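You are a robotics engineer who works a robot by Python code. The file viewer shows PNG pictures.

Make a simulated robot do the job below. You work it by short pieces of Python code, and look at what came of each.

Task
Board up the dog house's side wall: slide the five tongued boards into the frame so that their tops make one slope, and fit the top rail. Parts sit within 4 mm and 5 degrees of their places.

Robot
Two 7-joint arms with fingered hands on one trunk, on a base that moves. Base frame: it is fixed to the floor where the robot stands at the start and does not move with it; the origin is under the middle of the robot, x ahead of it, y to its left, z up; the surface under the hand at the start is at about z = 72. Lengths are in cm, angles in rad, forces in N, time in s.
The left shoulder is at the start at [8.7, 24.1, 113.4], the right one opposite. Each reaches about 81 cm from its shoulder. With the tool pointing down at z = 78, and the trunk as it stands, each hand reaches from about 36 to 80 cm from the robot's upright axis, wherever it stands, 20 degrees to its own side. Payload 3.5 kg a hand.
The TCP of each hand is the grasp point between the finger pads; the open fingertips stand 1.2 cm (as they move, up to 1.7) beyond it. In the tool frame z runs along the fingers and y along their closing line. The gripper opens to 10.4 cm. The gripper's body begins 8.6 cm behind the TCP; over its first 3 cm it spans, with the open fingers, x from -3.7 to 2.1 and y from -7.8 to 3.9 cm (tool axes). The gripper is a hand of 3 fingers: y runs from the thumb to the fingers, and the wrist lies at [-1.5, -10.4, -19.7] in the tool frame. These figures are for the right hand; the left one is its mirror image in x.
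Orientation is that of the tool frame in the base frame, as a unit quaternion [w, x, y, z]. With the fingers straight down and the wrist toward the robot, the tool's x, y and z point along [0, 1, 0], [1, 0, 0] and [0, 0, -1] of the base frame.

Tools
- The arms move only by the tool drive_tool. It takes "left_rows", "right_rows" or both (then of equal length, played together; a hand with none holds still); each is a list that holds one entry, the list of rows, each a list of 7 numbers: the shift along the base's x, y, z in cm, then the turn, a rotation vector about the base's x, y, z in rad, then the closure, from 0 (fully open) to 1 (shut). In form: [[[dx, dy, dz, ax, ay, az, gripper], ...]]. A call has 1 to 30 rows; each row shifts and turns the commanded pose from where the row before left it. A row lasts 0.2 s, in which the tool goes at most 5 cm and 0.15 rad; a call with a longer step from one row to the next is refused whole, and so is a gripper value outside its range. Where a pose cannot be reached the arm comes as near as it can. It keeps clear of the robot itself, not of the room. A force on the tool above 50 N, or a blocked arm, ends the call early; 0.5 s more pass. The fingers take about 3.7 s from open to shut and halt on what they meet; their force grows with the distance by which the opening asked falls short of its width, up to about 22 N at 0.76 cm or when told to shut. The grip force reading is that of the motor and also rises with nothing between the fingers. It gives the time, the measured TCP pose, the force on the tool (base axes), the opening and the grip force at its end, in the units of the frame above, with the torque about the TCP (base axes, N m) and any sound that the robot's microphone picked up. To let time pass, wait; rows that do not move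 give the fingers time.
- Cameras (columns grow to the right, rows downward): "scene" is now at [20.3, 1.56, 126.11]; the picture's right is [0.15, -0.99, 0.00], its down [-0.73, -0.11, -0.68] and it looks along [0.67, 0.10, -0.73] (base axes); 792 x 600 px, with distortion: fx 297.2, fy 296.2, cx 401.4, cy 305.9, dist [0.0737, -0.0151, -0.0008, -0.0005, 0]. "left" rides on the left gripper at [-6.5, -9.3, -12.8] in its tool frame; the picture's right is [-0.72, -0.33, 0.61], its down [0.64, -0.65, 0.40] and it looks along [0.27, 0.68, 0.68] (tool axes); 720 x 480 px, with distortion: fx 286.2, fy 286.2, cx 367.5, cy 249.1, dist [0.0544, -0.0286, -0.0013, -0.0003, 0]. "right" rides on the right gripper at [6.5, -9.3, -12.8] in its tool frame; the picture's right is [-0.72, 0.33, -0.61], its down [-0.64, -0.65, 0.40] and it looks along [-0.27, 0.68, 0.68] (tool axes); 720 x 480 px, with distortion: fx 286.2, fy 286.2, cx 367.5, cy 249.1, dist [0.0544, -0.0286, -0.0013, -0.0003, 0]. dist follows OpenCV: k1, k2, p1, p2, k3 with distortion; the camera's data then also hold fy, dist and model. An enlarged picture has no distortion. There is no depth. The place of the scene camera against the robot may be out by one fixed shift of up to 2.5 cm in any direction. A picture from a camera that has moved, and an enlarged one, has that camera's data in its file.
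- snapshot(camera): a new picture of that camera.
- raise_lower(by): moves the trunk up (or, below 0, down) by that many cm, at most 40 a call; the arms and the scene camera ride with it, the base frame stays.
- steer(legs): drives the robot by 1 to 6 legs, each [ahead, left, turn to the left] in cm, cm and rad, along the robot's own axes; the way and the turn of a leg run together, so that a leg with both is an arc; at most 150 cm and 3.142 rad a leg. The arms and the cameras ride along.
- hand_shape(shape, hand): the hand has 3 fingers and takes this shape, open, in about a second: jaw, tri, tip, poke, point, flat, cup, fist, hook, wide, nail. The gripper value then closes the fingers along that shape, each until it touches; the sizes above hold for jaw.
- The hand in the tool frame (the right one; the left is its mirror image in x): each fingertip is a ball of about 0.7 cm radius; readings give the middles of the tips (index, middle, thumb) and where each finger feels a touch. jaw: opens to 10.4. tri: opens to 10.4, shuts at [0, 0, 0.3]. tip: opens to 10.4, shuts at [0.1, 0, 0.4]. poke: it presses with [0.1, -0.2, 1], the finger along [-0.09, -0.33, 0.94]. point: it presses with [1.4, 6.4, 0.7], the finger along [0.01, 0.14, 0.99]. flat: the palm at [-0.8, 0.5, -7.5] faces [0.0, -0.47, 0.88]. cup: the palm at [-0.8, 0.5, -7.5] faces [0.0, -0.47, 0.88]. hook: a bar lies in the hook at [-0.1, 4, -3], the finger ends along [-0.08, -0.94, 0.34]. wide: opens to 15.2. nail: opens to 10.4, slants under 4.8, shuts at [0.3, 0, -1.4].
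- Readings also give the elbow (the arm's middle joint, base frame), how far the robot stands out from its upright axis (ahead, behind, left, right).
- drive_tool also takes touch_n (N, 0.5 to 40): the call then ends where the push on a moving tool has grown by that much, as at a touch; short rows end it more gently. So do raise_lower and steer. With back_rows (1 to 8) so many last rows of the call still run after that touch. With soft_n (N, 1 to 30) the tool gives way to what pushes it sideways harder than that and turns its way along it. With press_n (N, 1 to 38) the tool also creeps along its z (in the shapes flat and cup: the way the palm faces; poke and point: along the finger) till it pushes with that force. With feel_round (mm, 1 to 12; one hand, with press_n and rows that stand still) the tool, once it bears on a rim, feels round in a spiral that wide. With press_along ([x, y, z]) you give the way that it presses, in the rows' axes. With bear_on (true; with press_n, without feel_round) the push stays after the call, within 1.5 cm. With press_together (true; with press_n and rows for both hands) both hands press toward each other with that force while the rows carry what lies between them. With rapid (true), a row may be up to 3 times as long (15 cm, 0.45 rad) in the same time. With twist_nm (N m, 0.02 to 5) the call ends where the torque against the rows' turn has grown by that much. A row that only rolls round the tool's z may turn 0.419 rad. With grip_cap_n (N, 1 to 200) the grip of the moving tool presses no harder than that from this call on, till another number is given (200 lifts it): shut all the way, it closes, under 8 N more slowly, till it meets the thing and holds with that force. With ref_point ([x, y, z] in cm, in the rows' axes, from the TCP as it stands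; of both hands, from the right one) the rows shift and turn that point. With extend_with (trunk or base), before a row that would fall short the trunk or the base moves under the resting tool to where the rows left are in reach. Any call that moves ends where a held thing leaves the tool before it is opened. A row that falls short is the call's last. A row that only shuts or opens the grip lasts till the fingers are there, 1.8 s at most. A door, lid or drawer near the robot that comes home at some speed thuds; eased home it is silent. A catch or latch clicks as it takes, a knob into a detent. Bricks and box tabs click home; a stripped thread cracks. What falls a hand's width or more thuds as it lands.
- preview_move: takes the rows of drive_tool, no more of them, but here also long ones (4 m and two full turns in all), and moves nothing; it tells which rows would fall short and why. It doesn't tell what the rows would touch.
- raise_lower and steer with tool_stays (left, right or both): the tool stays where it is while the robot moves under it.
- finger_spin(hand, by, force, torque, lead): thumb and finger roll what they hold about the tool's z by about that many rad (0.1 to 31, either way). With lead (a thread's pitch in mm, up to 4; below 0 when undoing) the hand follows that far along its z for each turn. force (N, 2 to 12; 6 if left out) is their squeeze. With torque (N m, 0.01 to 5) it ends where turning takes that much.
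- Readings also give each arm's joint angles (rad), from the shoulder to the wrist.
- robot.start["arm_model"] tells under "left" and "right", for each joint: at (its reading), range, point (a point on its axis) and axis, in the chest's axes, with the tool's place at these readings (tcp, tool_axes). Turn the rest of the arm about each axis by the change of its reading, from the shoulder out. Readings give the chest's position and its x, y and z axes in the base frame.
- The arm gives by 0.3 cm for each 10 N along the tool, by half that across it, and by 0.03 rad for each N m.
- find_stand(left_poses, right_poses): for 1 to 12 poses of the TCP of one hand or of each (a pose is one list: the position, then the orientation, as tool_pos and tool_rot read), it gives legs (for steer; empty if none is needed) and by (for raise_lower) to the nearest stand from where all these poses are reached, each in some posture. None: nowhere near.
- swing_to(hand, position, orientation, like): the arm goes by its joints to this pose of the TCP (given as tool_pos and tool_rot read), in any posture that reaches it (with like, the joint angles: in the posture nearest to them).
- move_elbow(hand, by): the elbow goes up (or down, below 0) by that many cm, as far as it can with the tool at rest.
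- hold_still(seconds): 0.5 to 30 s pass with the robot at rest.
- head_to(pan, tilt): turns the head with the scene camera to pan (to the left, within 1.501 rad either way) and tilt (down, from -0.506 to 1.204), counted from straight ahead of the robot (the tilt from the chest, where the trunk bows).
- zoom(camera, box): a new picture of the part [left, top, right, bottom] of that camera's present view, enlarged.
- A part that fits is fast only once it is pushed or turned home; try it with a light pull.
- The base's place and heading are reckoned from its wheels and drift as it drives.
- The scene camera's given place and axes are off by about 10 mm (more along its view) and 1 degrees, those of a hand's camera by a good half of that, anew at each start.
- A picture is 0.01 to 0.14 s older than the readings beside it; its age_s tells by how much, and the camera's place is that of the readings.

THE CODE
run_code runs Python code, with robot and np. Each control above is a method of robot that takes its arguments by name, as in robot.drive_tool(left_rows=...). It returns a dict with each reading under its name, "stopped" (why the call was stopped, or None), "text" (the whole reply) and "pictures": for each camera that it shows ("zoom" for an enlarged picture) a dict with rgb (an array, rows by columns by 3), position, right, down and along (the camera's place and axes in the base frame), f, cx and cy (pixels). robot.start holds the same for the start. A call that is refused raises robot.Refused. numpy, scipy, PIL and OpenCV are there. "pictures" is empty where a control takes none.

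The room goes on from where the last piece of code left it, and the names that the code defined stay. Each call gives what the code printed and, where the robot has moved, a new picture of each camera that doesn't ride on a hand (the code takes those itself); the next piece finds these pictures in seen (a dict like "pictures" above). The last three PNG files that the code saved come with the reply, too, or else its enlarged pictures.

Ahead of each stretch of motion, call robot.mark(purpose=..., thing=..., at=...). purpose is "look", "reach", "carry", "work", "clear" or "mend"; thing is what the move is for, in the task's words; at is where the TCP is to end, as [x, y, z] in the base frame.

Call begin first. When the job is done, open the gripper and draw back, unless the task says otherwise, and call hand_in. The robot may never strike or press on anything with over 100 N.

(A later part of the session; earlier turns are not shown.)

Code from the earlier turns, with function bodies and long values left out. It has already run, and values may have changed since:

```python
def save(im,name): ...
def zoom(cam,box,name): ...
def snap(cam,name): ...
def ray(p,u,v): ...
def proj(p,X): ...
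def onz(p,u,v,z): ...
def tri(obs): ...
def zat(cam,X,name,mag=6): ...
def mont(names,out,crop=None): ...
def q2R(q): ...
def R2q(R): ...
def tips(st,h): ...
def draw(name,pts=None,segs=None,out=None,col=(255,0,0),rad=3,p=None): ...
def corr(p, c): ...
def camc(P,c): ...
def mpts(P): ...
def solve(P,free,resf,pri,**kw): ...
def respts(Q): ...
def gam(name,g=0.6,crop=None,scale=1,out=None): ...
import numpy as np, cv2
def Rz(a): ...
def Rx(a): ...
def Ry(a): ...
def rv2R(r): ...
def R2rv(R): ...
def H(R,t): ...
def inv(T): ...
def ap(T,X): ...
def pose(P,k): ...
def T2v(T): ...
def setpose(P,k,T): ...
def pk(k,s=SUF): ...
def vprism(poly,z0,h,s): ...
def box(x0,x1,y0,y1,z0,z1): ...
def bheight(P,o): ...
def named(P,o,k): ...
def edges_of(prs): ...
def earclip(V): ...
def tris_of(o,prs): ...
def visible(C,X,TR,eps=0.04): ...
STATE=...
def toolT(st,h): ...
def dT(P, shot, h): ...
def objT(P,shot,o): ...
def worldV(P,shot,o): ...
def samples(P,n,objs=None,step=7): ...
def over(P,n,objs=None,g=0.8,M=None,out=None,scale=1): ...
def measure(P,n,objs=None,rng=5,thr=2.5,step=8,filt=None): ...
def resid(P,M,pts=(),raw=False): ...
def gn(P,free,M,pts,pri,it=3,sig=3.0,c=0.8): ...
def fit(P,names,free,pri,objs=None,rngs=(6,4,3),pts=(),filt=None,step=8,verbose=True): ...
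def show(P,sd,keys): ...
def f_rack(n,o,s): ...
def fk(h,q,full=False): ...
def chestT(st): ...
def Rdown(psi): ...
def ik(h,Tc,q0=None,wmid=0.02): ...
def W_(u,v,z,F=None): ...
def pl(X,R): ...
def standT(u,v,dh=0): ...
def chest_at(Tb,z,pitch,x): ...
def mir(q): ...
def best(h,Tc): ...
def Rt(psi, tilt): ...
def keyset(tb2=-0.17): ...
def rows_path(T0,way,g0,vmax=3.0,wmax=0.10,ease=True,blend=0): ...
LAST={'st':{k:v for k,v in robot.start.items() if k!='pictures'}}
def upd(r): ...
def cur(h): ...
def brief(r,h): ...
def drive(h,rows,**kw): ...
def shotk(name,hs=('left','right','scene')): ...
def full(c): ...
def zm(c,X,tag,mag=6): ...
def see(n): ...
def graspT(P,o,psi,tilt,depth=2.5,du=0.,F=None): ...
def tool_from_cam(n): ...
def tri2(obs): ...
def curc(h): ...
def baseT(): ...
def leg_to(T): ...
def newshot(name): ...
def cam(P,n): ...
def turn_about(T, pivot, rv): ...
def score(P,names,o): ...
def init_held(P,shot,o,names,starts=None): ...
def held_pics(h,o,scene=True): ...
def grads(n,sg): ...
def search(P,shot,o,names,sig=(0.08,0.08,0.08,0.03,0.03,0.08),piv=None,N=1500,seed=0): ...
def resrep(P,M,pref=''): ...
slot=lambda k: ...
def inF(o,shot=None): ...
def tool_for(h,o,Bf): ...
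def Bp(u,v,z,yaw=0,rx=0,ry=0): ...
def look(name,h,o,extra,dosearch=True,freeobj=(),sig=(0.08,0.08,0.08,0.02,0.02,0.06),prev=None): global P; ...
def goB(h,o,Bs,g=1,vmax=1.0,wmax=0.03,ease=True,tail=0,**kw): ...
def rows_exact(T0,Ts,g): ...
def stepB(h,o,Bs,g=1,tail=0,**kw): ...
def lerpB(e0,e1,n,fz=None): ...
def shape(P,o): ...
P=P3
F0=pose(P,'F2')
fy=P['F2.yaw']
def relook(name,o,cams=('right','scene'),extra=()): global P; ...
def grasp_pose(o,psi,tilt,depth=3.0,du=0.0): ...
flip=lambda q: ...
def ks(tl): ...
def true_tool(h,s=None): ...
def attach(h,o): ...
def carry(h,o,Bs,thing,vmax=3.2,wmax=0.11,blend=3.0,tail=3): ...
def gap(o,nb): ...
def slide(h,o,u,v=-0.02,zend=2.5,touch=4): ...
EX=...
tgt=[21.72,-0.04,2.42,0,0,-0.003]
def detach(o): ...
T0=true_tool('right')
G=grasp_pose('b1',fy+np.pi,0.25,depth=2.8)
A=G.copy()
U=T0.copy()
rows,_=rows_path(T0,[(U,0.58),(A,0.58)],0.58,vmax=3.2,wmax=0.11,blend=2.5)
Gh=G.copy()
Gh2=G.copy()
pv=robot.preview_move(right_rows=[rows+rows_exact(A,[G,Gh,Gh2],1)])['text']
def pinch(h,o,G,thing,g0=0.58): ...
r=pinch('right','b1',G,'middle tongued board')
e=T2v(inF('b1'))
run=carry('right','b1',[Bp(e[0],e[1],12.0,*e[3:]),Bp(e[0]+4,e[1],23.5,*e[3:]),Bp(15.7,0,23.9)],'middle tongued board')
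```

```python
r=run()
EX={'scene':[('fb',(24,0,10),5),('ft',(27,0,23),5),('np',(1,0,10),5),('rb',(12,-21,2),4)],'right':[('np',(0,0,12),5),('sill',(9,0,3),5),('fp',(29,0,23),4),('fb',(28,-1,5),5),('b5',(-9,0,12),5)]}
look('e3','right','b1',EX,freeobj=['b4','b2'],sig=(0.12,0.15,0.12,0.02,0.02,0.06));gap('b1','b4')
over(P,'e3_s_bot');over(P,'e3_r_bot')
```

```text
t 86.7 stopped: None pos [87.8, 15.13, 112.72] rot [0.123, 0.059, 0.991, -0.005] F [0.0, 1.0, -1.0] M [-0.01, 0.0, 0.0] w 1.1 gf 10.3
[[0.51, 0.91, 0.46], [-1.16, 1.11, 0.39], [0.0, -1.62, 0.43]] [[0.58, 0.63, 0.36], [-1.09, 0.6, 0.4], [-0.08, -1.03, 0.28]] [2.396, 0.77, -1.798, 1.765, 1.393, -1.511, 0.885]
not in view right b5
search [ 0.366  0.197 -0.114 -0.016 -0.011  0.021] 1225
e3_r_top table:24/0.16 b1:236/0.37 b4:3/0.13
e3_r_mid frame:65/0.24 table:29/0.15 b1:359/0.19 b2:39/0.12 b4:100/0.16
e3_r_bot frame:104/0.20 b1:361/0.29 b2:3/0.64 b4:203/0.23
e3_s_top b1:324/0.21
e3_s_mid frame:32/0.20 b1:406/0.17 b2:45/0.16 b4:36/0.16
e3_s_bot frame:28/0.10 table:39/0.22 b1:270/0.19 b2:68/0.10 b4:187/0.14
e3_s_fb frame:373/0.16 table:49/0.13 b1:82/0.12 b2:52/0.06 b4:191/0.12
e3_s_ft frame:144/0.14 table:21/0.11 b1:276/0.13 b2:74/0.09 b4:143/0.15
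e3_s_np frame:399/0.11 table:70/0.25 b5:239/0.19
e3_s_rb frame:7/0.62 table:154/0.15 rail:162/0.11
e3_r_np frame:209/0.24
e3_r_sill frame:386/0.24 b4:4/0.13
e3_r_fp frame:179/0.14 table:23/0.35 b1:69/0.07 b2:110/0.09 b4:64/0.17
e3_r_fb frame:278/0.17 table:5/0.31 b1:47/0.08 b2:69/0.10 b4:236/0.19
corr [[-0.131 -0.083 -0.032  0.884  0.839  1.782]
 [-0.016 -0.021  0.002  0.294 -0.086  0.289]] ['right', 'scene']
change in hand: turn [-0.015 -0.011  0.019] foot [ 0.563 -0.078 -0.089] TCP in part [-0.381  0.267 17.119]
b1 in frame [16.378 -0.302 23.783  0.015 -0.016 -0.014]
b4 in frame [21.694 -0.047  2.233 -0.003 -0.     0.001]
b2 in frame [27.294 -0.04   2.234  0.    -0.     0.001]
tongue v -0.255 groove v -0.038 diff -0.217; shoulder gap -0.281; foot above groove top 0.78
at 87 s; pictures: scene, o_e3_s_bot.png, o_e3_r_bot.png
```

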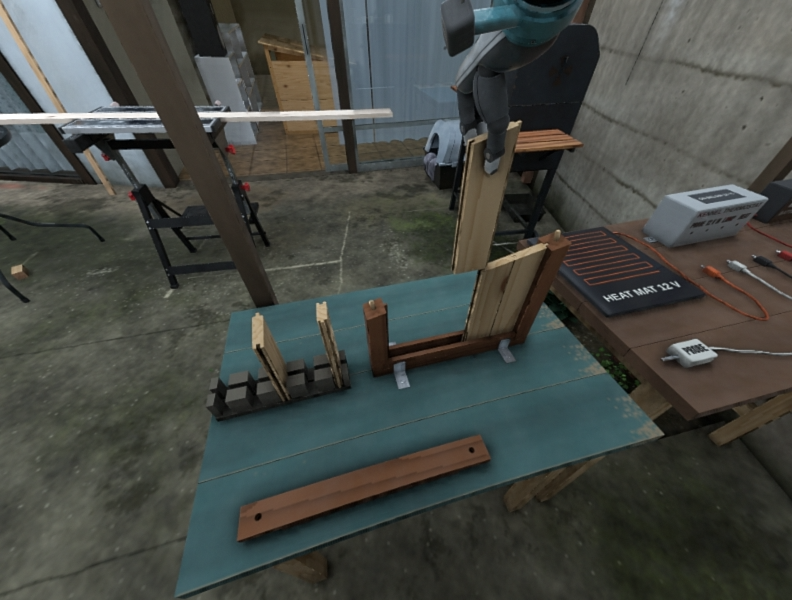

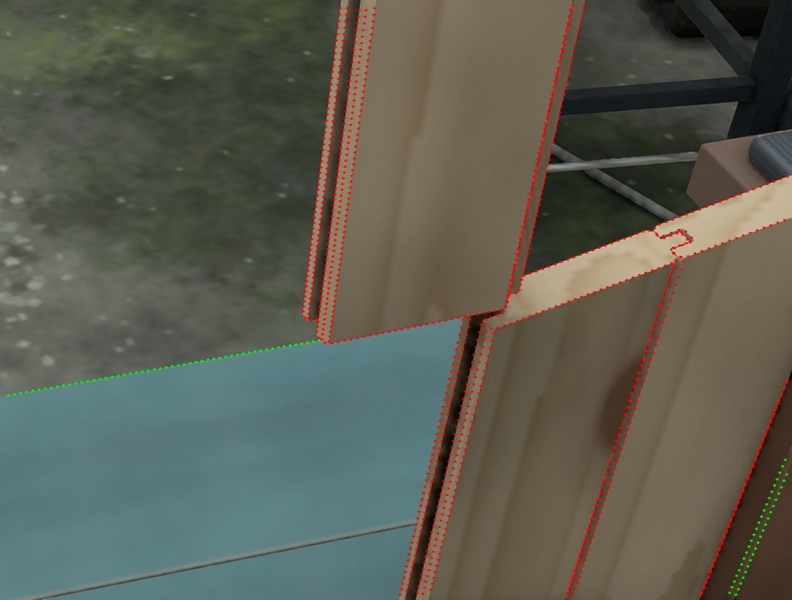

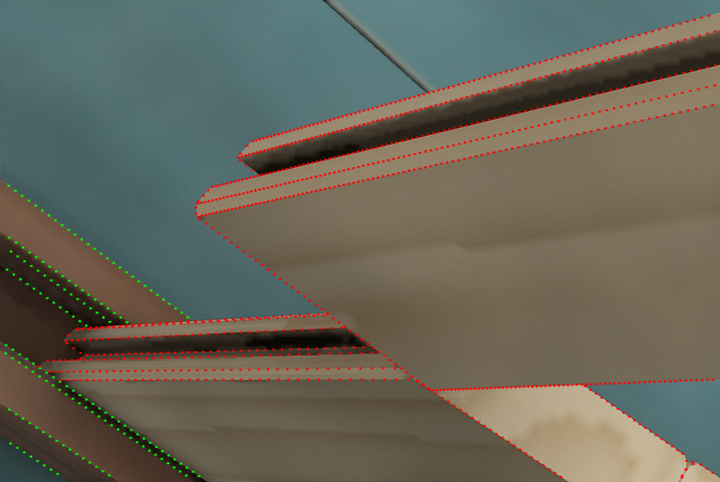

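```python
robot.mark(purpose='work',thing='middle tongued board into the frame',at=[float(x) for x in tool_for('right','b1',Bp(16.08,0,2.24))[:3,3]])
e=T2v(inF('b1'))
r=stepB('right','b1',lerpB(e,[15.93,-0.045,23.4,0,0,0],3),tail=2,touch_n=2.5);print(r['right_fingertips'])
EX['right']=EX['right'][:-1]
look('e4','right','b1',EX,freeobj=['b4'],sig=(0.08,0.08,0.08,0.01,0.01,0.03));gap('b1','b4')
over(P,'e4_r_bot')
```

```text
t 87.9 stopped: None pos [87.58, 15.1, 112.4] rot [0.117, 0.069, 0.991, 0.001] F [0.1, -0.3, -0.5] M [0.01, -0.01, -0.03] w 1.1 gf 10.1
[[0.51, 0.91, 0.46], [-1.16, 1.11, 0.39], [0.0, -1.62, 0.43]]
search [-0.011 -0.009  0.009 -0.     0.002  0.   ] 1245
e4_r_top table:22/0.13 b1:232/0.37 b4:3/0.08
e4_r_mid frame:66/0.18 table:29/0.14 b1:372/0.19 b2:37/0.09 b4:115/0.22
e4_r_bot frame:102/0.23 b1:374/0.27 b2:4/0.15 b4:212/0.22
e4_s_top frame:2/2.23 b1:324/0.18
e4_s_mid frame:37/0.15 table:4/0.05 b1:407/0.18 b2:47/0.16 b4:49/0.15
e4_s_bot frame:37/0.12 table:36/0.19 b1:269/0.20 b2:68/0.09 b4:203/0.15
e4_s_fb frame:372/0.16 table:46/0.15 b1:83/0.10 b2:52/0.06 b4:193/0.14
e4_s_ft frame:141/0.16 table:18/0.10 b1:268/0.12 b2:73/0.11 b4:147/0.15
e4_s_np frame:400/0.11 table:70/0.26 b5:243/0.20
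e4_s_rb frame:7/0.57 table:153/0.16 rail:161/0.08
e4_r_np frame:207/0.21
e4_r_sill frame:394/0.26 b4:2/0.28
e4_r_fp frame:182/0.12 table:23/0.25 b1:63/0.11 b2:109/0.10 b4:68/0.15
e4_r_fb frame:282/0.21 table:5/0.14 b1:48/0.07 b2:72/0.11 b4:246/0.19
corr [[-0.139 -0.023  0.09   1.508  0.513  0.851]
 [-0.003 -0.025  0.001  0.328 -0.057  0.179]] ['right', 'scene']
change in hand: turn [-0.001  0.002 -0.   ] foot [-0.041 -0.021  0.005] TCP in part [-0.378  0.271 17.113]
b1 in frame [15.889 -0.089 23.439 -0.001 -0.003  0.002]
b4 in frame [21.696 -0.046  2.233 -0.003  0.     0.   ]
tongue v -0.092 groove v -0.039 diff -0.053; shoulder gap 0.205; foot above groove top 0.38
at 88 s; pictures: scene, o_e4_r_bot.png
```

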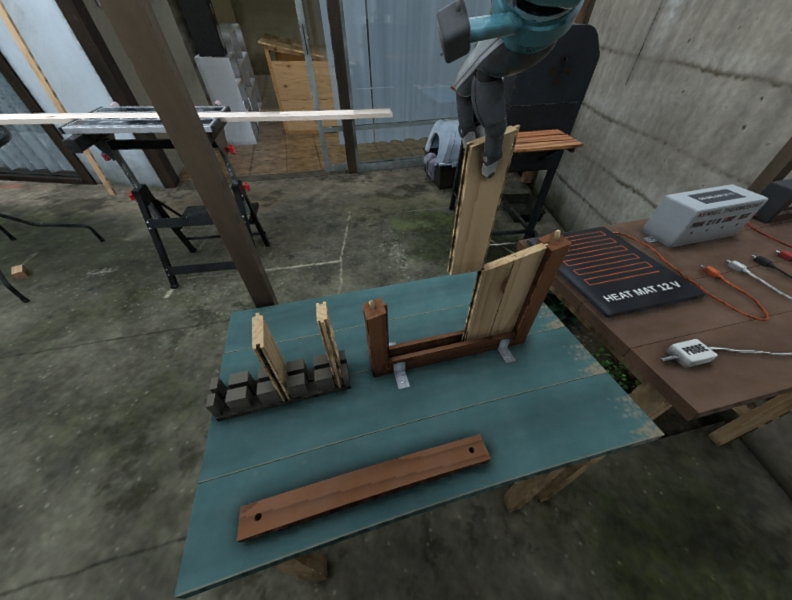

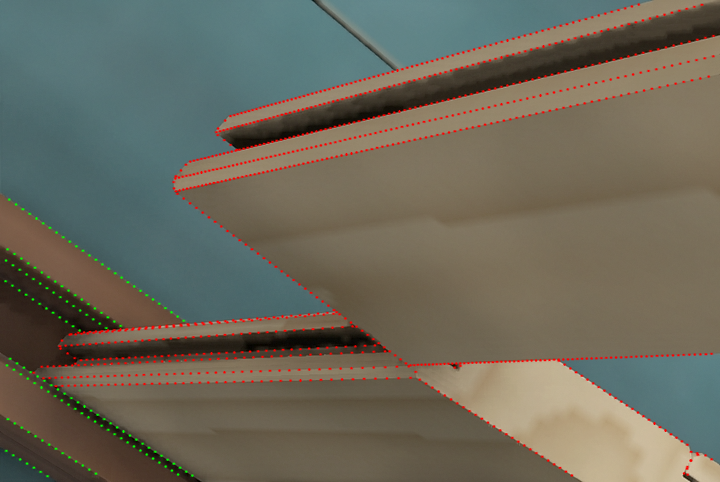

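```python
e=T2v(inF('b1'))
r=stepB('right','b1',[Bp(15.94,-0.05,z,*e[3:]) for z in (23.33,23.15,22.9,22.6,22.2,21.7,21.2)],tail=2,touch_n=2.5);print(r.get('right_mean force'),r['right_fingertips'])
look('e5','right','b1',EX,freeobj=['b4'],sig=(0.08,0.08,0.08,0.01,0.01,0.03));gap('b1','b4')
e=T2v(inF('b1'))
if not r['stopped'] and e[2]<21.5 and e[0]>15.75 and abs(e[1])<0.2:
    r=slide('right','b1',16.02,-0.035)
    EX['right']=[('sill',(8,0,3),4),('fp',(27,0,15),4)]
    look('e6','right','b1',EX,freeobj=['b4'],sig=(0.1,0.1,0.1,0.015,0.015,0.04));gap('b1','b4')
over(P,LAST['shot']+'_s_bot');over(P,LAST['shot']+'_s_top')
```

```text
t 89.9 stopped: None pos [87.64, 15.1, 110.1] rot [0.117, 0.069, 0.991, 0.001] F [-0.2, -0.4, 0.1] M [0.0, 0.03, -0.01] w 1.03 gf 10.7
[-0.1, 0.14, -0.81] [[0.51, 0.91, 0.46], [-1.16, 1.11, 0.39], [0.02, -1.55, 0.34]]
search [ 0.048 -0.036 -0.027  0.006  0.002  0.032] 1273
e5_r_top table:27/0.18 b1:224/0.34 b4:12/0.14
e5_r_mid frame:75/0.17 table:27/0.17 b1:381/0.17 b2:33/0.08 b4:131/0.21
e5_r_bot frame:139/0.24 b1:404/0.35 b4:210/0.19
e5_s_top frame:18/0.19 b1:326/0.19 b2:10/0.42
e5_s_mid frame:39/0.13 table:34/0.07 b1:409/0.19 b2:49/0.18 b4:63/0.16
e5_s_bot frame:45/0.11 table:36/0.31 b1:282/0.21 b2:64/0.20 b4:210/0.14
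e5_s_fb frame:368/0.15 table:45/0.15 b1:113/0.08 b2:50/0.11 b4:179/0.14
e5_s_ft frame:139/0.16 table:17/0.11 b1:313/0.13 b2:67/0.14 b4:134/0.14
e5_s_np frame:403/0.12 table:70/0.28 b1:21/0.09 b5:240/0.22
e5_s_rb frame:6/0.65 table:155/0.15 rail:160/0.10
e5_r_np frame:208/0.26
e5_r_sill frame:388/0.25
e5_r_fp frame:177/0.17 table:21/0.25 b1:49/0.11 b2:109/0.11 b4:73/0.14
e5_r_fb frame:282/0.19 table:5/0.07 b1:44/0.14 b2:65/0.20 b4:230/0.22
corr [[-0.011 -0.037 -0.051  1.062 -0.671  0.782]
 [-0.012 -0.041  0.003  0.361 -0.075  0.267]] ['right', 'scene']
change in hand: turn [0.007 0.001 0.032] foot [ 0.027  0.074 -0.012] TCP in part [-0.407  0.327 17.123]
b1 in frame [15.977 -0.075 21.168  0.031  0.003  0.002]
b4 in frame [21.696 -0.046  2.233 -0.002 -0.     0.   ]
tongue v 0.023 groove v -0.035 diff 0.058; shoulder gap 0.116; foot above groove top -1.89
t 98.0 stopped: None pos [87.74, 15.3, 91.38] rot [0.117, 0.082, 0.99, -0.001] F [-0.6, 0.9, -1.7] M [0.02, 0.03, -0.01] w 1.08 gf 9.6
[-0.31, 0.21, -0.96] [[0.51, 0.91, 0.46], [-1.16, 1.11, 0.39], [0.05, -1.7, 0.27]]
search [-0.079 -0.048  0.074  0.    -0.005 -0.009] 984
e6_r_top table:5/1.33 b1:191/0.35 b4:67/0.18
e6_r_mid frame:205/0.28 table:5/0.07 b1:328/0.19 b2:30/0.14 b4:97/0.17
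e6_r_bot frame:282/0.62 b1:349/0.33 b4:49/0.29
e6_s_top frame:292/0.15 table:31/0.23 b1:155/0.17 b2:72/0.13 b4:89/0.19
e6_s_mid frame:382/0.16 table:33/0.34 b1:157/0.17 b2:52/0.14 b4:90/0.20
e6_s_bot frame:380/0.26 b1:137/0.08 b2:32/0.20 b4:57/0.25
e6_s_fb frame:316/0.22 table:35/0.18 b1:158/0.18 b2:47/0.10 b4:88/0.21
e6_s_ft frame:120/0.15 table:18/0.17 b1:95/0.16 b2:64/0.15 b4:80/0.20
e6_s_np frame:354/0.12 table:66/0.33 b1:128/0.15 b5:243/0.21
e6_s_rb frame:7/0.61 table:152/0.13 rail:161/0.12
e6_r_sill frame:344/0.34 b1:115/0.25
e6_r_fp frame:204/0.19 table:4/0.47 b1:2/0.06 b2:129/0.11 b4:119/0.22
corr [[-0.078 -0.036 -0.135  1.997 -0.973  1.913]
 [-0.004 -0.022  0.033 -0.022  0.046  0.244]] ['right', 'scene']
change in hand: turn [-0.004 -0.001 -0.009] foot [-0.01  -0.068  0.012] TCP in part [-0.383  0.318 17.113]
b1 in frame [15.997  0.039  2.471 -0.005 -0.002  0.001]
b4 in frame [21.677 -0.052  2.246 -0.003 -0.002  0.001]
tongue v 0.023 groove v -0.044 diff 0.068; shoulder gap 0.068; foot above groove top -20.59
at 98 s; pictures: scene, o_e6_s_bot.png, o_e6_s_top.png
```

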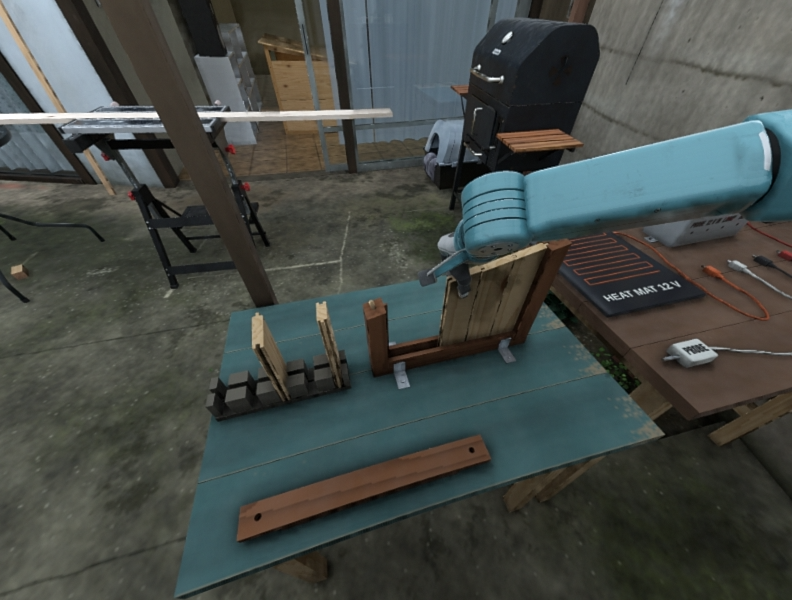

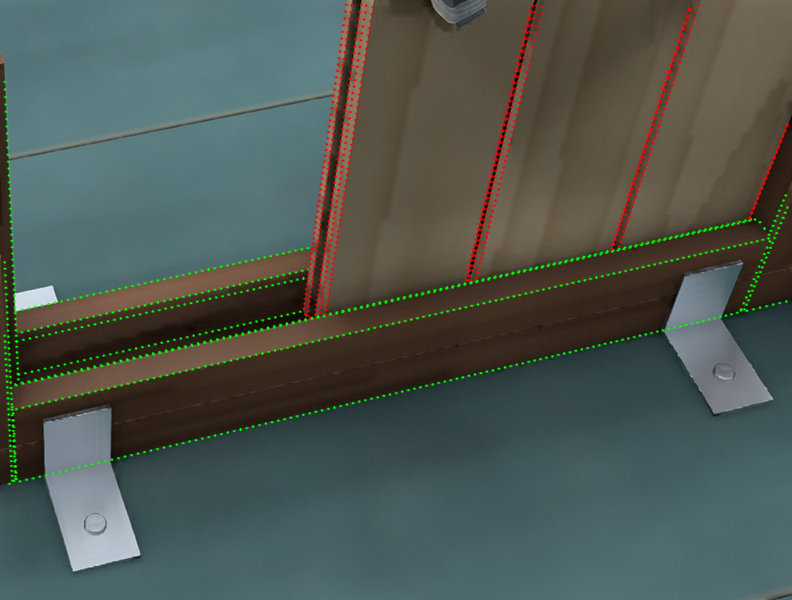

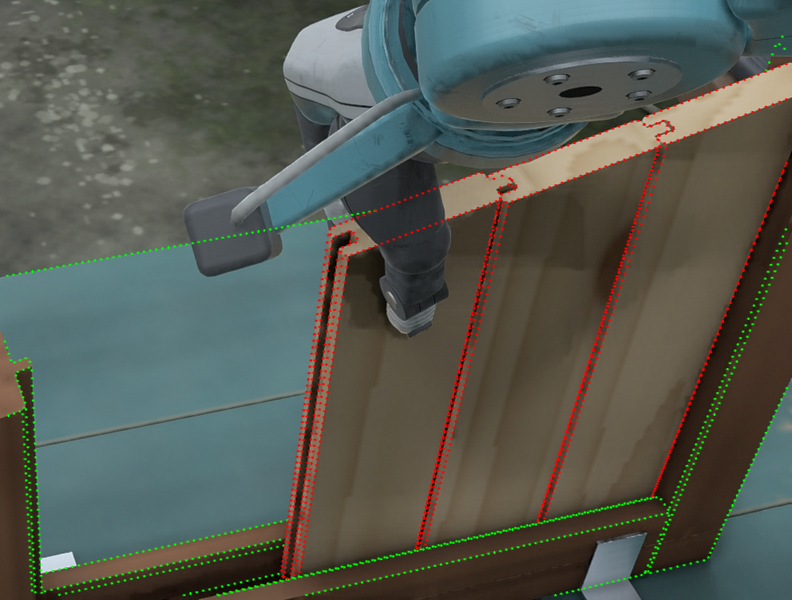

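```python
e=T2v(inF('b1'))
r=stepB('right','b1',[Bp(16.04,0.01,z,*e[3:]) for z in (2.38,2.28,2.19,2.11)],tail=2,touch_n=3);print(r.get('right_mean force'))
look('e7','right','b1',EX,freeobj=['b4'],sig=(0.1,0.1,0.1,0.01,0.01,0.03));gap('b1','b4')
over(P,'e7_s_bot')
st=LAST['st'];C=chestT(st);qr=np.array(st['right_joint angles']);ql=np.array(st['left_joint angles'])
for tl_ in (0,-0.12,-0.25,-0.35):
    for z in (17,26,40):
        q,e_,m=ik('right',inv(C)@H(Rt(fy,tl_),W_(-8.3,0.3,z)),[1.759,-0.3,-1.927,0.614,1.481,-1.8,2.445]);print('R',tl_,z,q,round(e_,2),round(m,2))
for X,R,nm in ((W_(-8.3,0.3,17),Rt(fy,0.25),'pick'),(W_(10.3,0,39),Rt(fy+np.pi/2,0.25),'hi'),(W_(10.3,0,18),Rt(fy+np.pi/2,0.25),'lo')):
    for lab,s in (('same',ql),('flip',flip(ql))):
        q,e_,m=ik('left',inv(C)@H(R,X),s);print('L',nm,lab,q,round(e_,2),round(m,2))
```

```text
t 99.4 stopped: None pos [87.88, 15.29, 91.26] rot [0.117, 0.082, 0.99, -0.001] F [0.7, 0.3, 0.5] M [-0.02, -0.01, -0.01] w 1.09 gf 9.9
[-0.13, 0.11, 0.71]
search [-0.011 -0.004  0.021  0.001 -0.     0.001] 978
e7_r_top table:6/2.11 b1:197/0.37 b4:33/0.08
e7_r_mid frame:215/0.35 table:8/2.23 b1:306/0.17 b2:28/0.17 b4:57/0.16
e7_r_bot frame:294/0.64 b1:300/0.38 b4:33/0.11
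e7_s_top frame:307/0.16 table:30/0.24 b1:164/0.16 b2:70/0.11 b4:81/0.12
e7_s_mid frame:383/0.20 table:32/0.25 b1:167/0.15 b2:50/0.09 b4:76/0.14
e7_s_bot frame:405/0.31 b1:137/0.13 b2:32/0.30 b4:50/0.14
e7_s_fb frame:314/0.22 table:32/0.18 b1:167/0.15 b2:50/0.12 b4:80/0.11
e7_s_ft frame:117/0.14 table:18/0.24 b1:98/0.19 b2:66/0.09 b4:66/0.11
e7_s_np frame:351/0.12 table:66/0.32 b1:128/0.13 b5:245/0.22
e7_s_rb frame:7/0.51 table:153/0.16 rail:161/0.12
e7_r_sill frame:345/0.35 b1:110/0.20
e7_r_fp frame:200/0.17 table:4/0.56 b2:124/0.11 b4:100/0.22
corr [[ 0.023  0.004  0.005  0.453 -1.565  1.9  ]
 [-0.005 -0.017  0.024  0.018 -0.073  0.209]] ['right', 'scene']
change in hand: turn [ 0.002 -0.001  0.001] foot [0.013 0.032 0.015] TCP in part [-0.384  0.312 17.097]
b1 in frame [16.082  0.044  2.246 -0.004  0.     0.   ]
b4 in frame [21.693 -0.045  2.241 -0.003  0.     0.001]
tongue v 0.030 groove v -0.036 diff 0.066; shoulder gap -0.000; foot above groove top -20.81
R 0 17 [ 1.758 -0.394 -1.922  0.499  1.471 -1.908  2.431] 0.02 0.01
R 0 26 [ 1.982 -0.401 -2.03   0.51   1.71  -1.984  2.364] 0.02 0.0
R 0 40 [ 2.356 -0.401 -2.342  0.544  2.174 -2.007  2.203] 2.44 0.0
R -0.12 17 [ 1.83  -0.304 -1.984  0.782  1.53  -1.838  2.662] 0.0 0.1
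R -0.12 26 [ 2.068 -0.315 -2.062  0.794  1.762 -1.885  2.586] 0.01 0.09
R -0.12 40 [ 2.339 -0.401 -2.216  0.553  2.011 -2.007  2.294] 0.87 0.0
R -0.25 17 [ 1.859 -0.253 -1.992  0.971  1.478 -1.799  2.852] 0.0 0.15
R -0.25 26 [ 2.118 -0.267 -2.066  0.991  1.729 -1.813  2.772] 0.0 0.13
R -0.25 40 [ 2.362 -0.348 -2.099  0.714  1.887 -1.966  2.467] 0.01 0.04
R -0.35 17 [ 1.852 -0.222 -1.97   1.082  1.388 -1.803  2.98 ] 0.0 0.02
R -0.35 26 [ 2.142 -0.244 -2.067  1.109  1.681 -1.777  2.904] 0.0 0.1
R -0.35 40 [ 2.414 -0.299 -2.09   0.891  1.876 -1.894  2.616] 0.01 0.1
L pick same [ 1.57   0.023 -1.292  0.628  1.911 -1.428 -0.987] 0.0 0.42
L pick flip [ 1.939  0.344 -1.994  1.737 -1.571  0.537 -3.002] 15.36 0.0
L hi same [ 2.167 -0.317 -1.557  0.892  1.406 -1.291  1.332] 0.01 0.08
L hi flip [ 2.177 -0.318 -1.576  0.892 -1.715  1.28  -1.808] 0.01 0.08
L lo same [ 1.624 -0.263 -1.56   1.091  0.823 -1.209  1.53 ] 0.0 0.14
L lo flip [ 1.716 -0.268 -1.691  1.09  -2.194  1.135 -1.546] 0.0 0.13
at 99 s; pictures: scene, o_e7_s_bot.png
```

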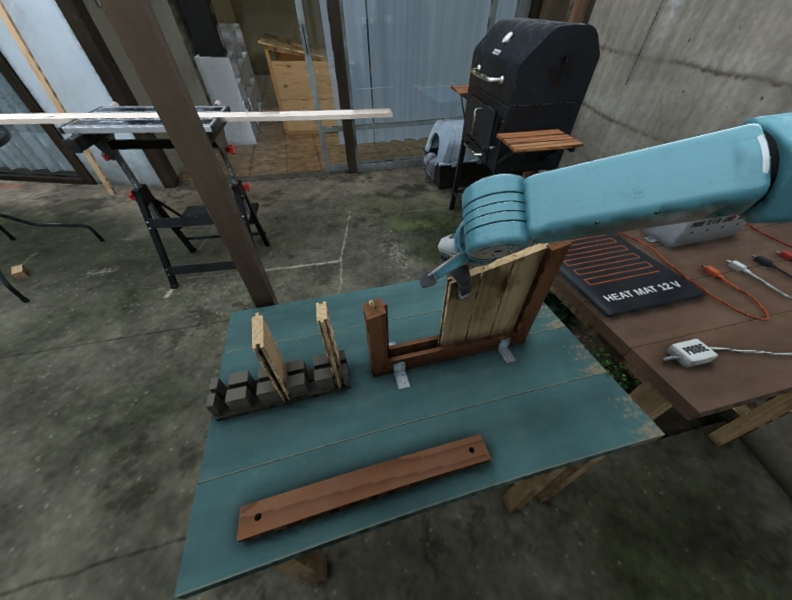

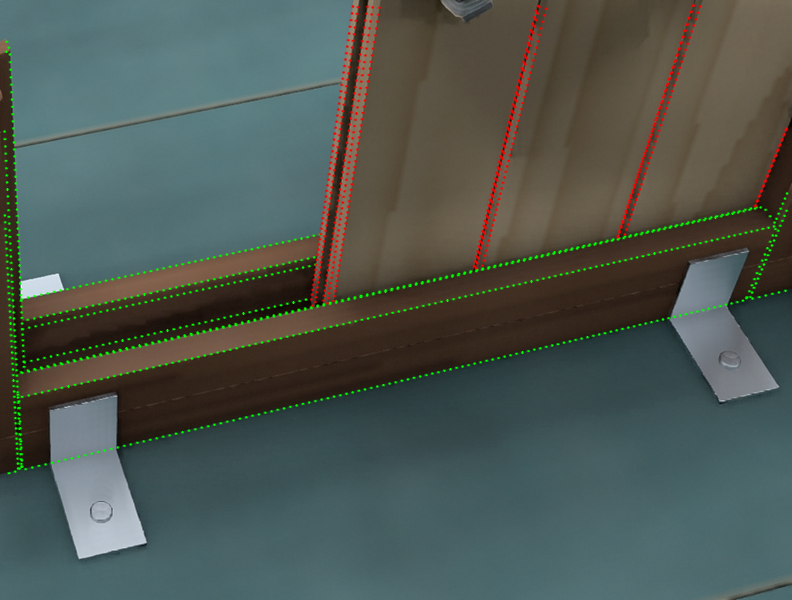

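```python
detach('b1')
T0=true_tool('right')
G=grasp_pose('b5',fy,-0.22,depth=2.8,du=-0.3);A=G.copy();A[2,3]+=7.5
U=T0.copy();U[2,3]+=7.5;U[:3,3]-=1.0*F0[:3,0]
rows,poses=rows_path(T0,[(U,0.58),(A,0.58)],0.58,vmax=3.0,wmax=0.12,blend=2.5)
Gh=G.copy();Gh[2,3]+=12;Gh2=G.copy();Gh2[:3,3]+=[0,0,21.5]+1.5*F0[:3,0]
S=H(Rt(fy+np.pi/2,-0.22),W_(10,0,38));S2=H(Rt(fy+np.pi/2,-0.22),W_(10,0,18))
pv=robot.preview_move(right_rows=[rows+rows_exact(A,[G,Gh,Gh2,S,S2],1)])['text'];print(len(rows),pv)
print(np.array([ap(inv(F0),T[:3,3]) for T in poses]).round(1))
assert 'every row' in pv
robot.mark(purpose='clear',thing='middle tongued board',at=[float(x) for x in U[:3,3]])
r=drive('right',[[0,0,0,0,0,0,0.58]])
assert r['right_gripper_width']>3
robot.mark(purpose='reach',thing='second shortest tongued board',at=[float(x) for x in G[:3,3]])
r=drive('right',rows+[[0,0,0,0,0,0,0.58]]);print(r['right_joint angles'],r['right_elbow'],r['chest position'])
look('f1','right',None,{'scene':[('rb',(12,-21,2),4),('ra',(-20,-21,2),4),('rk',(-12,0,6),4)],'right':[('b5',(-8.5,0,17),4),('b3',(-18,0,14),4),('np',(0,0,12),4),('fp',(22,0,20),4),('sill',(12,0,4),4)]},freeobj=['b1'])
over(P,full('right'));over(P,'f1_r_b5')
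print(T2v(inv(G)@true_tool('right')))
```

```text
18 every row is in reach
right fingertips at the last pose, as now bent (base frame): [[81.7, 16.7, 89.4], [83.2, 16.6, 89.1], [81.8, 14.1, 89.4]]
[[15.6  0.4 20.4]
 [15.3  0.4 22.4]
 [14.8  0.4 25.2]
 [13.8  0.4 26.6]
 [12.2  0.4 26.6]
 [10.5  0.4 26.4]
 [ 8.8  0.4 26.2]
 [ 7.1  0.4 26.1]
 [ 5.4  0.5 25.9]
 [ 3.7  0.5 25.7]
 [ 2.   0.5 25.5]
 [ 0.3  0.5 25.4]
 [-1.4  0.5 25.2]
 [-3.1  0.5 25. ]
 [-4.8  0.6 24.8]
 [-6.5  0.6 24.7]
 [-7.7  0.6 24.5]
 [-8.3  0.6 24.5]]
t 101.0 stopped: None pos [87.74, 15.37, 91.04] rot [0.117, 0.082, 0.99, -0.001] F [-0.1, -0.1, -0.4] M [0.03, 0.02, 0.01] w 4.13 gf 0.0
t 105.0 stopped: None pos [64.07, 18.58, 96.08] rot [-0.073, 0.748, 0.654, 0.08] F [0.1, -0.5, 0.4] M [-0.02, 0.02, 0.02] w 4.15 gf 0.0
[1.902, -0.22, -1.759, 0.935, 1.365, -1.991, 2.728] [75.43, -2.27, 116.71] [57.63, -31.23, 113.8]
not in view right b3
f1_s_rb frame:6/0.54 table:155/0.15 rail:161/0.10
f1_s_ra table:146/0.17 rail:164/0.13
f1_s_rk frame:193/0.16 table:89/0.23 b3:222/0.16 b5:175/0.22
f1_r_b5 frame:53/0.08 b5:166/0.20
f1_r_np frame:213/0.23 b1:27/0.12 b5:91/0.25
f1_r_fp frame:124/0.10 table:42/0.16 b1:165/0.19 b2:81/0.22 b4:65/0.34
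f1_r_sill frame:269/0.16 table:1/0.10 b1:141/0.14 b2:3/2.37 b4:2/0.33 b5:1/0.14
corr [[ 0.051 -0.031  0.026  0.153  0.918  0.336]
 [ 0.085 -0.015  0.013  0.026  0.761  2.673]] ['scene', 'right']
b1 in frame [16.068  0.035  2.259 -0.005 -0.    -0.   ]
[ 1.572  0.202 -7.267  0.001  0.001 -0.005]
at 105 s; pictures: scene, o_f1_right.png, o_f1_r_b5.png
```

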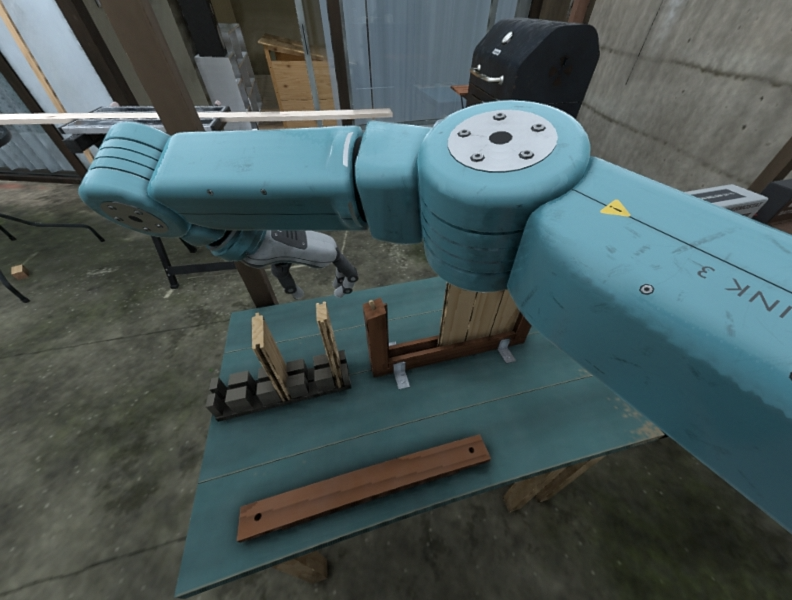

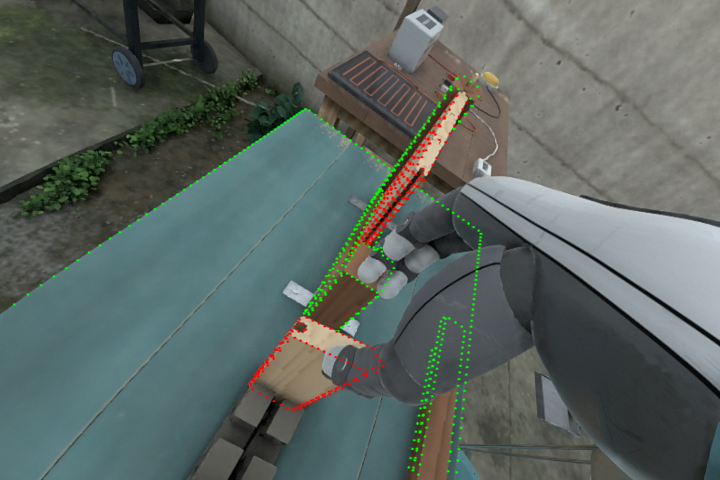

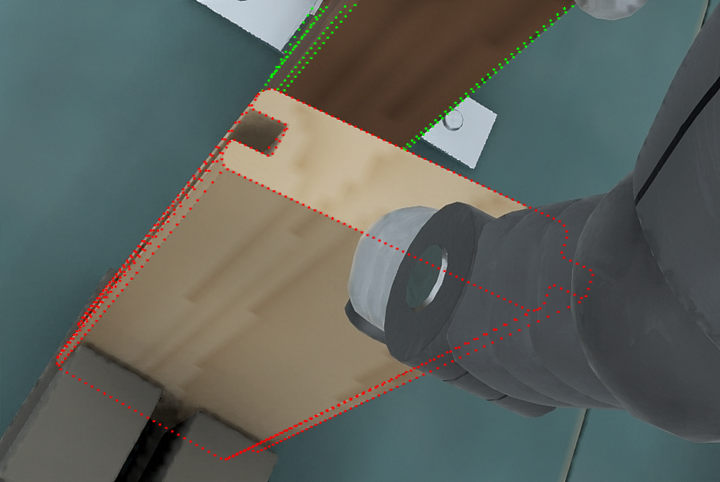

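```python
r=pinch('right','b5',G,'second shortest tongued board')
look('f2','right','b5',{'scene':[('ra',(-20,-21,2),4),('rb',(12,-21,2),4)],'right':[('np',(0,0,12),4),('c3',(42,22,0),4),('c2',(0,26,0),4)]},sig=(0.06,0.06,0.06,0.005,0.005,0.02))
over(P,'f2_s_top');over(P,'f2_r_mid')
e=T2v(inF('b5'))
run=carry('right','b5',[Bp(e[0],e[1],14.0,*e[3:]),Bp(e[0]+1.5,e[1],23.2,*e[3:]),Bp(10.1,0,22.6)],'second shortest tongued board')
```

```text
t 108.6 stopped: None pos [63.79, 18.8, 88.89] rot [-0.074, 0.747, 0.655, 0.085] F [1.6, 0.0, 1.4] M [0.01, 0.0, 0.0] w 0.99 gf 9.8
[[0.55, 1.17, 0.39], [-1.13, 1.3, 0.36], [-0.02, -1.39, 0.33]] [[0.64, 0.72, 0.39], [-1.08, 0.86, 0.32], [0.02, -0.87, 0.28]] [0.04, 0.06, 0.44]
TCP in part [-0.251  0.237 15.918]
search [ 0.017  0.114  0.099 -0.003  0.002  0.035] 1043
f2_r_top frame:16/0.18 b5:218/0.16
f2_r_mid b5:179/0.12
f2_r_bot b5:182/0.20
f2_s_top frame:228/0.13 table:33/1.25 b3:217/0.13 b5:216/0.21
f2_s_mid frame:236/0.16 table:33/1.06 b3:275/0.12 b5:208/0.23
f2_s_bot frame:205/0.15 b3:168/0.14 b5:238/0.28
f2_s_ra table:143/0.20 rail:163/0.14
f2_s_rb frame:5/0.54 table:153/0.16 rail:161/0.11
f2_r_np frame:159/0.15 b1:4/0.05 b5:144/0.13
f2_r_c3 frame:16/0.16 table:119/0.07 b2:2/0.18
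f2_r_c2 table:59/0.09
corr [[-0.028  0.025 -0.084 -1.949 -0.827  2.082]
 [-0.008 -0.033  0.023  0.33   0.01   0.238]] ['right', 'scene']
change in hand: turn [-0.004  0.002  0.035] foot [0.    0.063 0.108] TCP in part [-0.278  0.128 15.81 ]
b5 in frame [-8.559  0.299  1.25  -1.537 -0.002  0.   ]
clearance [6.0, 6.0, 6.0, 6.0, 5.8, 5.5, 5.5, 6.0, 5.3, 4.3, 3.4, 2.9, 2.9, 2.8, 2.8, 3.0, 3.3, 3.9, 3.8, 2.6, 1.5, 1.1, 1.0]
23 every row is in reach
at 109 s; pictures: scene, o_f2_s_top.png, o_f2_r_mid.png
```

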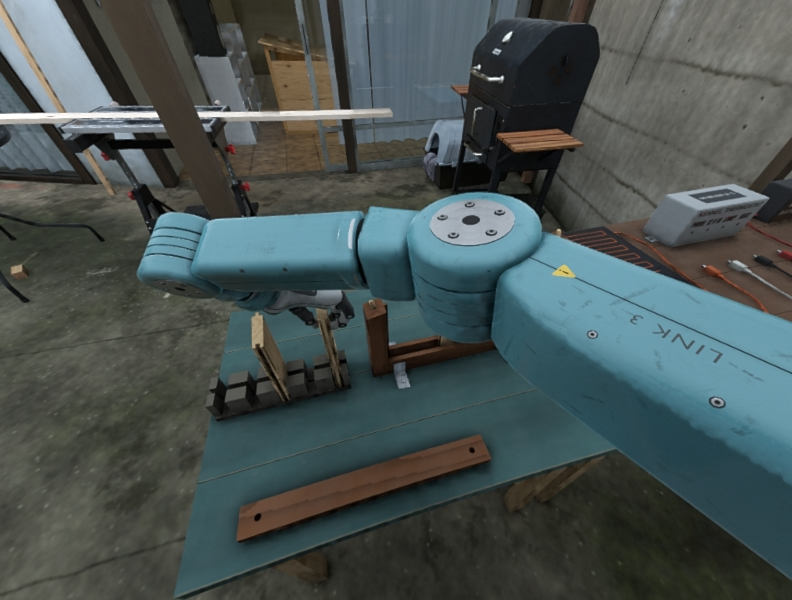

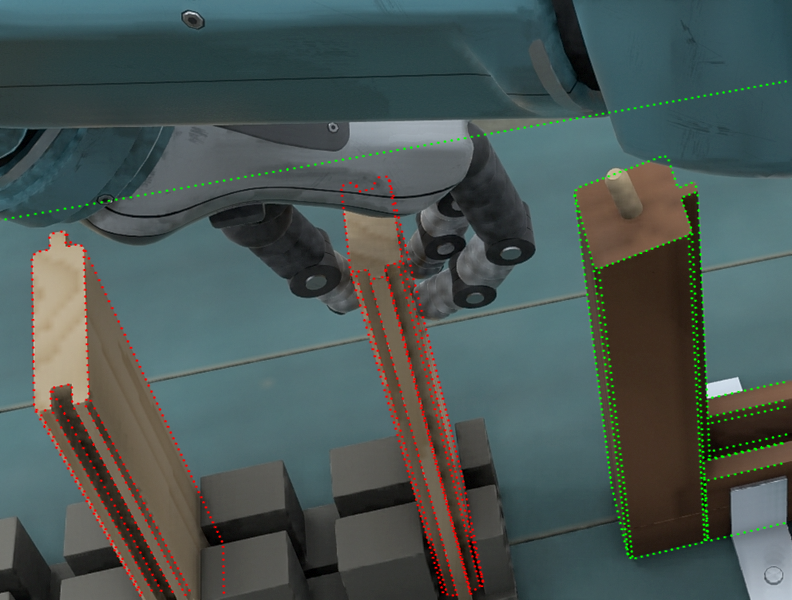

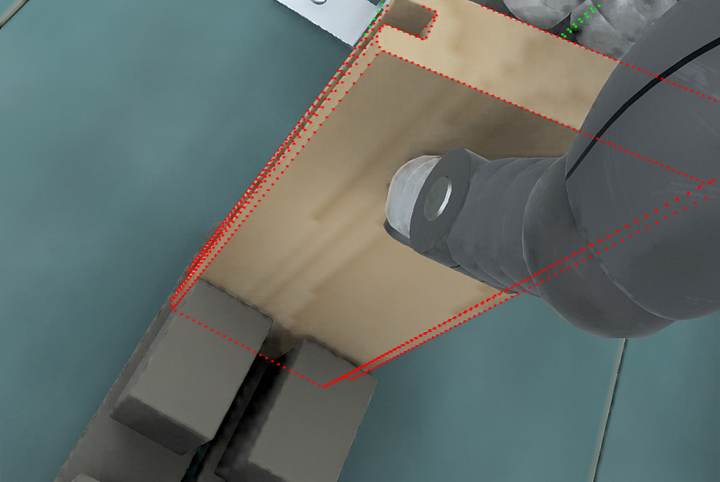

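```python
r=run()
EX={'scene':[('fb',(20,0,10),5),('ft',(25,0,23),5),('np',(1,0,10),5),('rb',(12,-21,2),4)],'right':[('np',(0,0,14),5),('sill',(6,0,3),5),('b3',(-18,0,14),5),('nb',(16,-1,19),4),('rb',(4,-21,2),5)]}
look('f3','right','b5',EX,freeobj=['b1'],sig=(0.12,0.15,0.12,0.02,0.02,0.06));gap('b5','b1')
over(P,'f3_s_bot');over(P,'f3_r_bot')
```

```text
t 113.9 stopped: None pos [81.95, 16.14, 110.17] rot [-0.112, 0.083, 0.99, 0.01] F [0.1, -0.1, -1.2] M [0.0, -0.03, -0.02] w 1.16 gf 10.3
[[0.55, 1.17, 0.39], [-1.13, 1.3, 0.36], [0.0, -1.52, 0.33]] [[0.63, 0.63, 0.45], [-1.07, 0.73, 0.34], [-0.01, -0.89, 0.33]] [2.271, 0.88, -1.712, 1.834, 1.484, -1.23, 1.147]
not in view right rb
search [-0.014 -0.047  0.003 -0.007  0.012 -0.011] 1272
f3_r_top table:24/0.08 b5:205/0.12
f3_r_mid frame:147/0.22 table:10/0.07 b1:94/0.14 b4:16/0.12 b5:196/0.14
f3_r_bot frame:170/0.13 b1:152/0.15 b5:228/0.11
f3_s_top b2:4/0.33 b5:299/0.14
f3_s_mid table:31/0.06 b1:52/0.15 b2:15/0.38 b4:55/0.15 b5:357/0.14
f3_s_bot frame:59/0.12 table:39/0.25 b1:173/0.14 b2:16/0.11 b4:105/0.14 b5:250/0.11
f3_s_fb frame:360/0.21 table:26/0.14 b1:175/0.15 b2:42/0.09 b4:88/0.09 b5:97/0.11
f3_s_ft frame:145/0.18 table:21/0.10 b1:109/0.16 b2:72/0.13 b4:91/0.12 b5:105/0.11
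f3_s_np frame:356/0.11 table:63/0.21 b1:129/0.10 b5:29/0.08
f3_s_rb frame:5/0.67 table:154/0.16 rail:161/0.10
f3_r_np frame:301/0.17 b5:3/0.11
f3_r_sill frame:454/0.17 b1:77/0.20 b5:90/0.08
f3_r_b3 table:2/1.11 b3:121/0.21
f3_r_nb frame:259/0.20 b1:135/0.12 b2:38/0.10 b4:81/0.13 b5:112/0.23
corr [[-0.123 -0.118  0.077  1.193 -0.366  1.509]
 [-0.002 -0.027  0.015  0.324  0.134  0.319]] ['right', 'scene']
change in hand: turn [-0.008  0.012 -0.009] foot [-0.193 -0.163 -0.005] TCP in part [-0.278  0.17  15.814]
b5 in frame [ 9.993  0.038 22.613 -0.01  -0.008  0.011]
b1 in frame [16.079  0.038  2.233 -0.005 -0.     0.001]
tongue v 0.004 groove v 0.054 diff -0.049; shoulder gap 0.489; foot above groove top 0.95
at 114 s; pictures: scene, o_f3_s_bot.png, o_f3_r_bot.png
```

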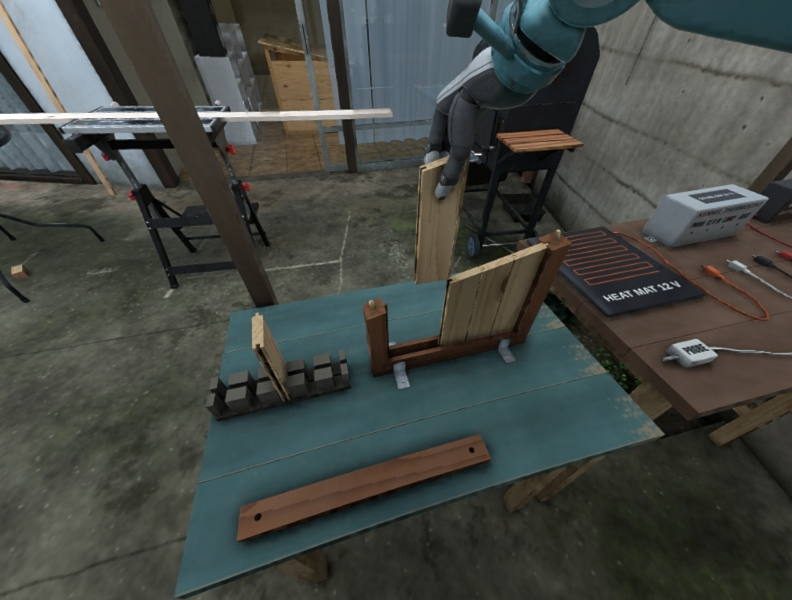

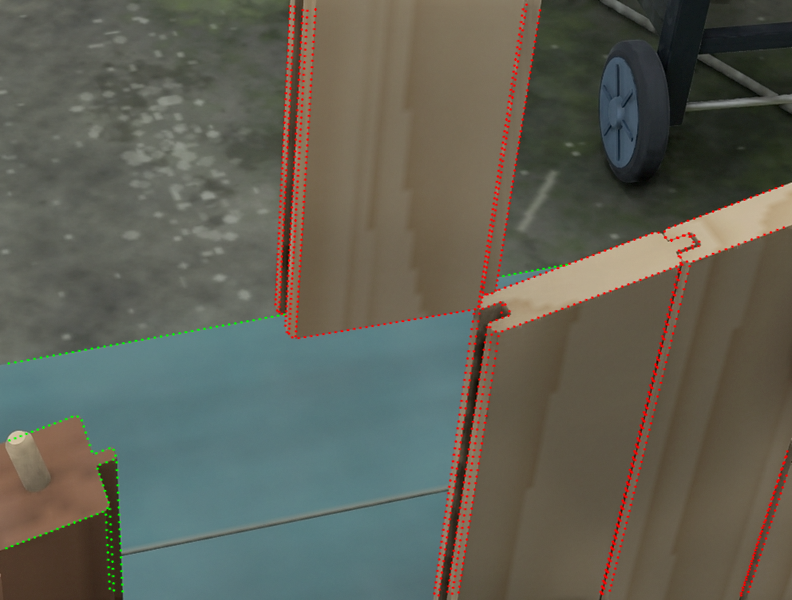

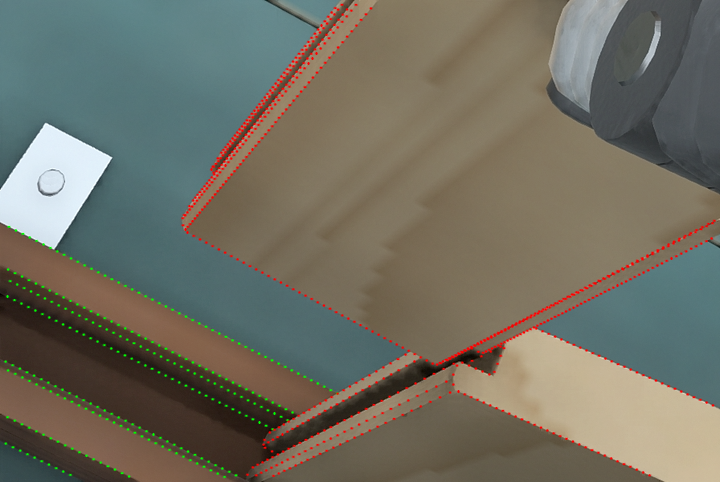

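```python
robot.mark(purpose='work',thing='second shortest tongued board into the frame',at=[float(x) for x in tool_for('right','b5',Bp(10.45,0,2.24))[:3,3]])
e=T2v(inF('b5'))
r=stepB('right','b5',lerpB(e,[10.31,0.05,22.0,0,0,0],3),tail=2,touch_n=2.5);print(r['right_fingertips'])
EX['right']=EX['right'][:-1]
look('f4','right','b5',EX,freeobj=['b1'],sig=(0.08,0.08,0.08,0.01,0.01,0.03));gap('b5','b1')
over(P,'f4_r_bot')
```

```text
t 115.1 stopped: None pos [81.95, 15.87, 109.56] rot [-0.107, 0.077, 0.991, 0.013] F [-0.6, -0.1, -0.4] M [-0.03, -0.01, -0.02] w 1.1 gf 9.9
[[0.7, 1.04, 0.37], [-1.13, 1.3, 0.36], [-0.07, -1.59, 0.26]]
search [-0.018 -0.043 -0.008  0.007  0.003  0.067] 1295
f4_r_top table:24/0.11 b5:227/0.12
f4_r_mid frame:153/0.18 table:8/0.18 b1:96/0.15 b4:17/0.12 b5:219/0.13
f4_r_bot frame:182/0.15 b1:163/0.14 b5:218/0.14
f4_s_top b2:6/0.41 b4:7/0.33 b5:308/0.15
f4_s_mid table:39/0.03 b1:58/0.14 b2:15/0.22 b4:58/0.16 b5:387/0.15
f4_s_bot frame:68/0.11 table:39/0.27 b1:166/0.11 b2:20/0.10 b4:108/0.09 b5:267/0.12
f4_s_fb frame:355/0.19 table:27/0.20 b1:167/0.14 b2:43/0.07 b4:88/0.09 b5:110/0.14
f4_s_ft frame:146/0.15 table:21/0.11 b1:107/0.17 b2:72/0.12 b4:91/0.11 b5:102/0.14
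f4_s_np frame:354/0.11 table:63/0.27 b1:127/0.10 b5:40/0.08
f4_s_rb frame:5/0.65 table:155/0.15 rail:161/0.10
f4_r_np frame:299/0.17 b5:8/0.13
f4_r_sill frame:459/0.18 b1:81/0.17 b5:109/0.15
f4_r_b3 table:1/1.22 b3:119/0.19
f4_r_nb frame:254/0.24 b1:141/0.13 b2:37/0.12 b4:91/0.10 b5:84/0.10
corr [[ 0.005 -0.09   0.041  0.24   0.474  1.795]
 [-0.006 -0.035  0.012  0.316  0.018  0.184]] ['right', 'scene']
change in hand: turn [0.007 0.004 0.068] foot [-0.061  0.087 -0.014] TCP in part [-0.266  0.208 15.826]
b5 in frame [10.152  0.021 21.893  0.066  0.005  0.004]
b1 in frame [16.081  0.038  2.232 -0.005 -0.     0.001]
tongue v 0.229 groove v 0.053 diff 0.176; shoulder gap 0.334; foot above groove top 0.25
at 115 s; pictures: scene, o_f4_r_bot.png
```

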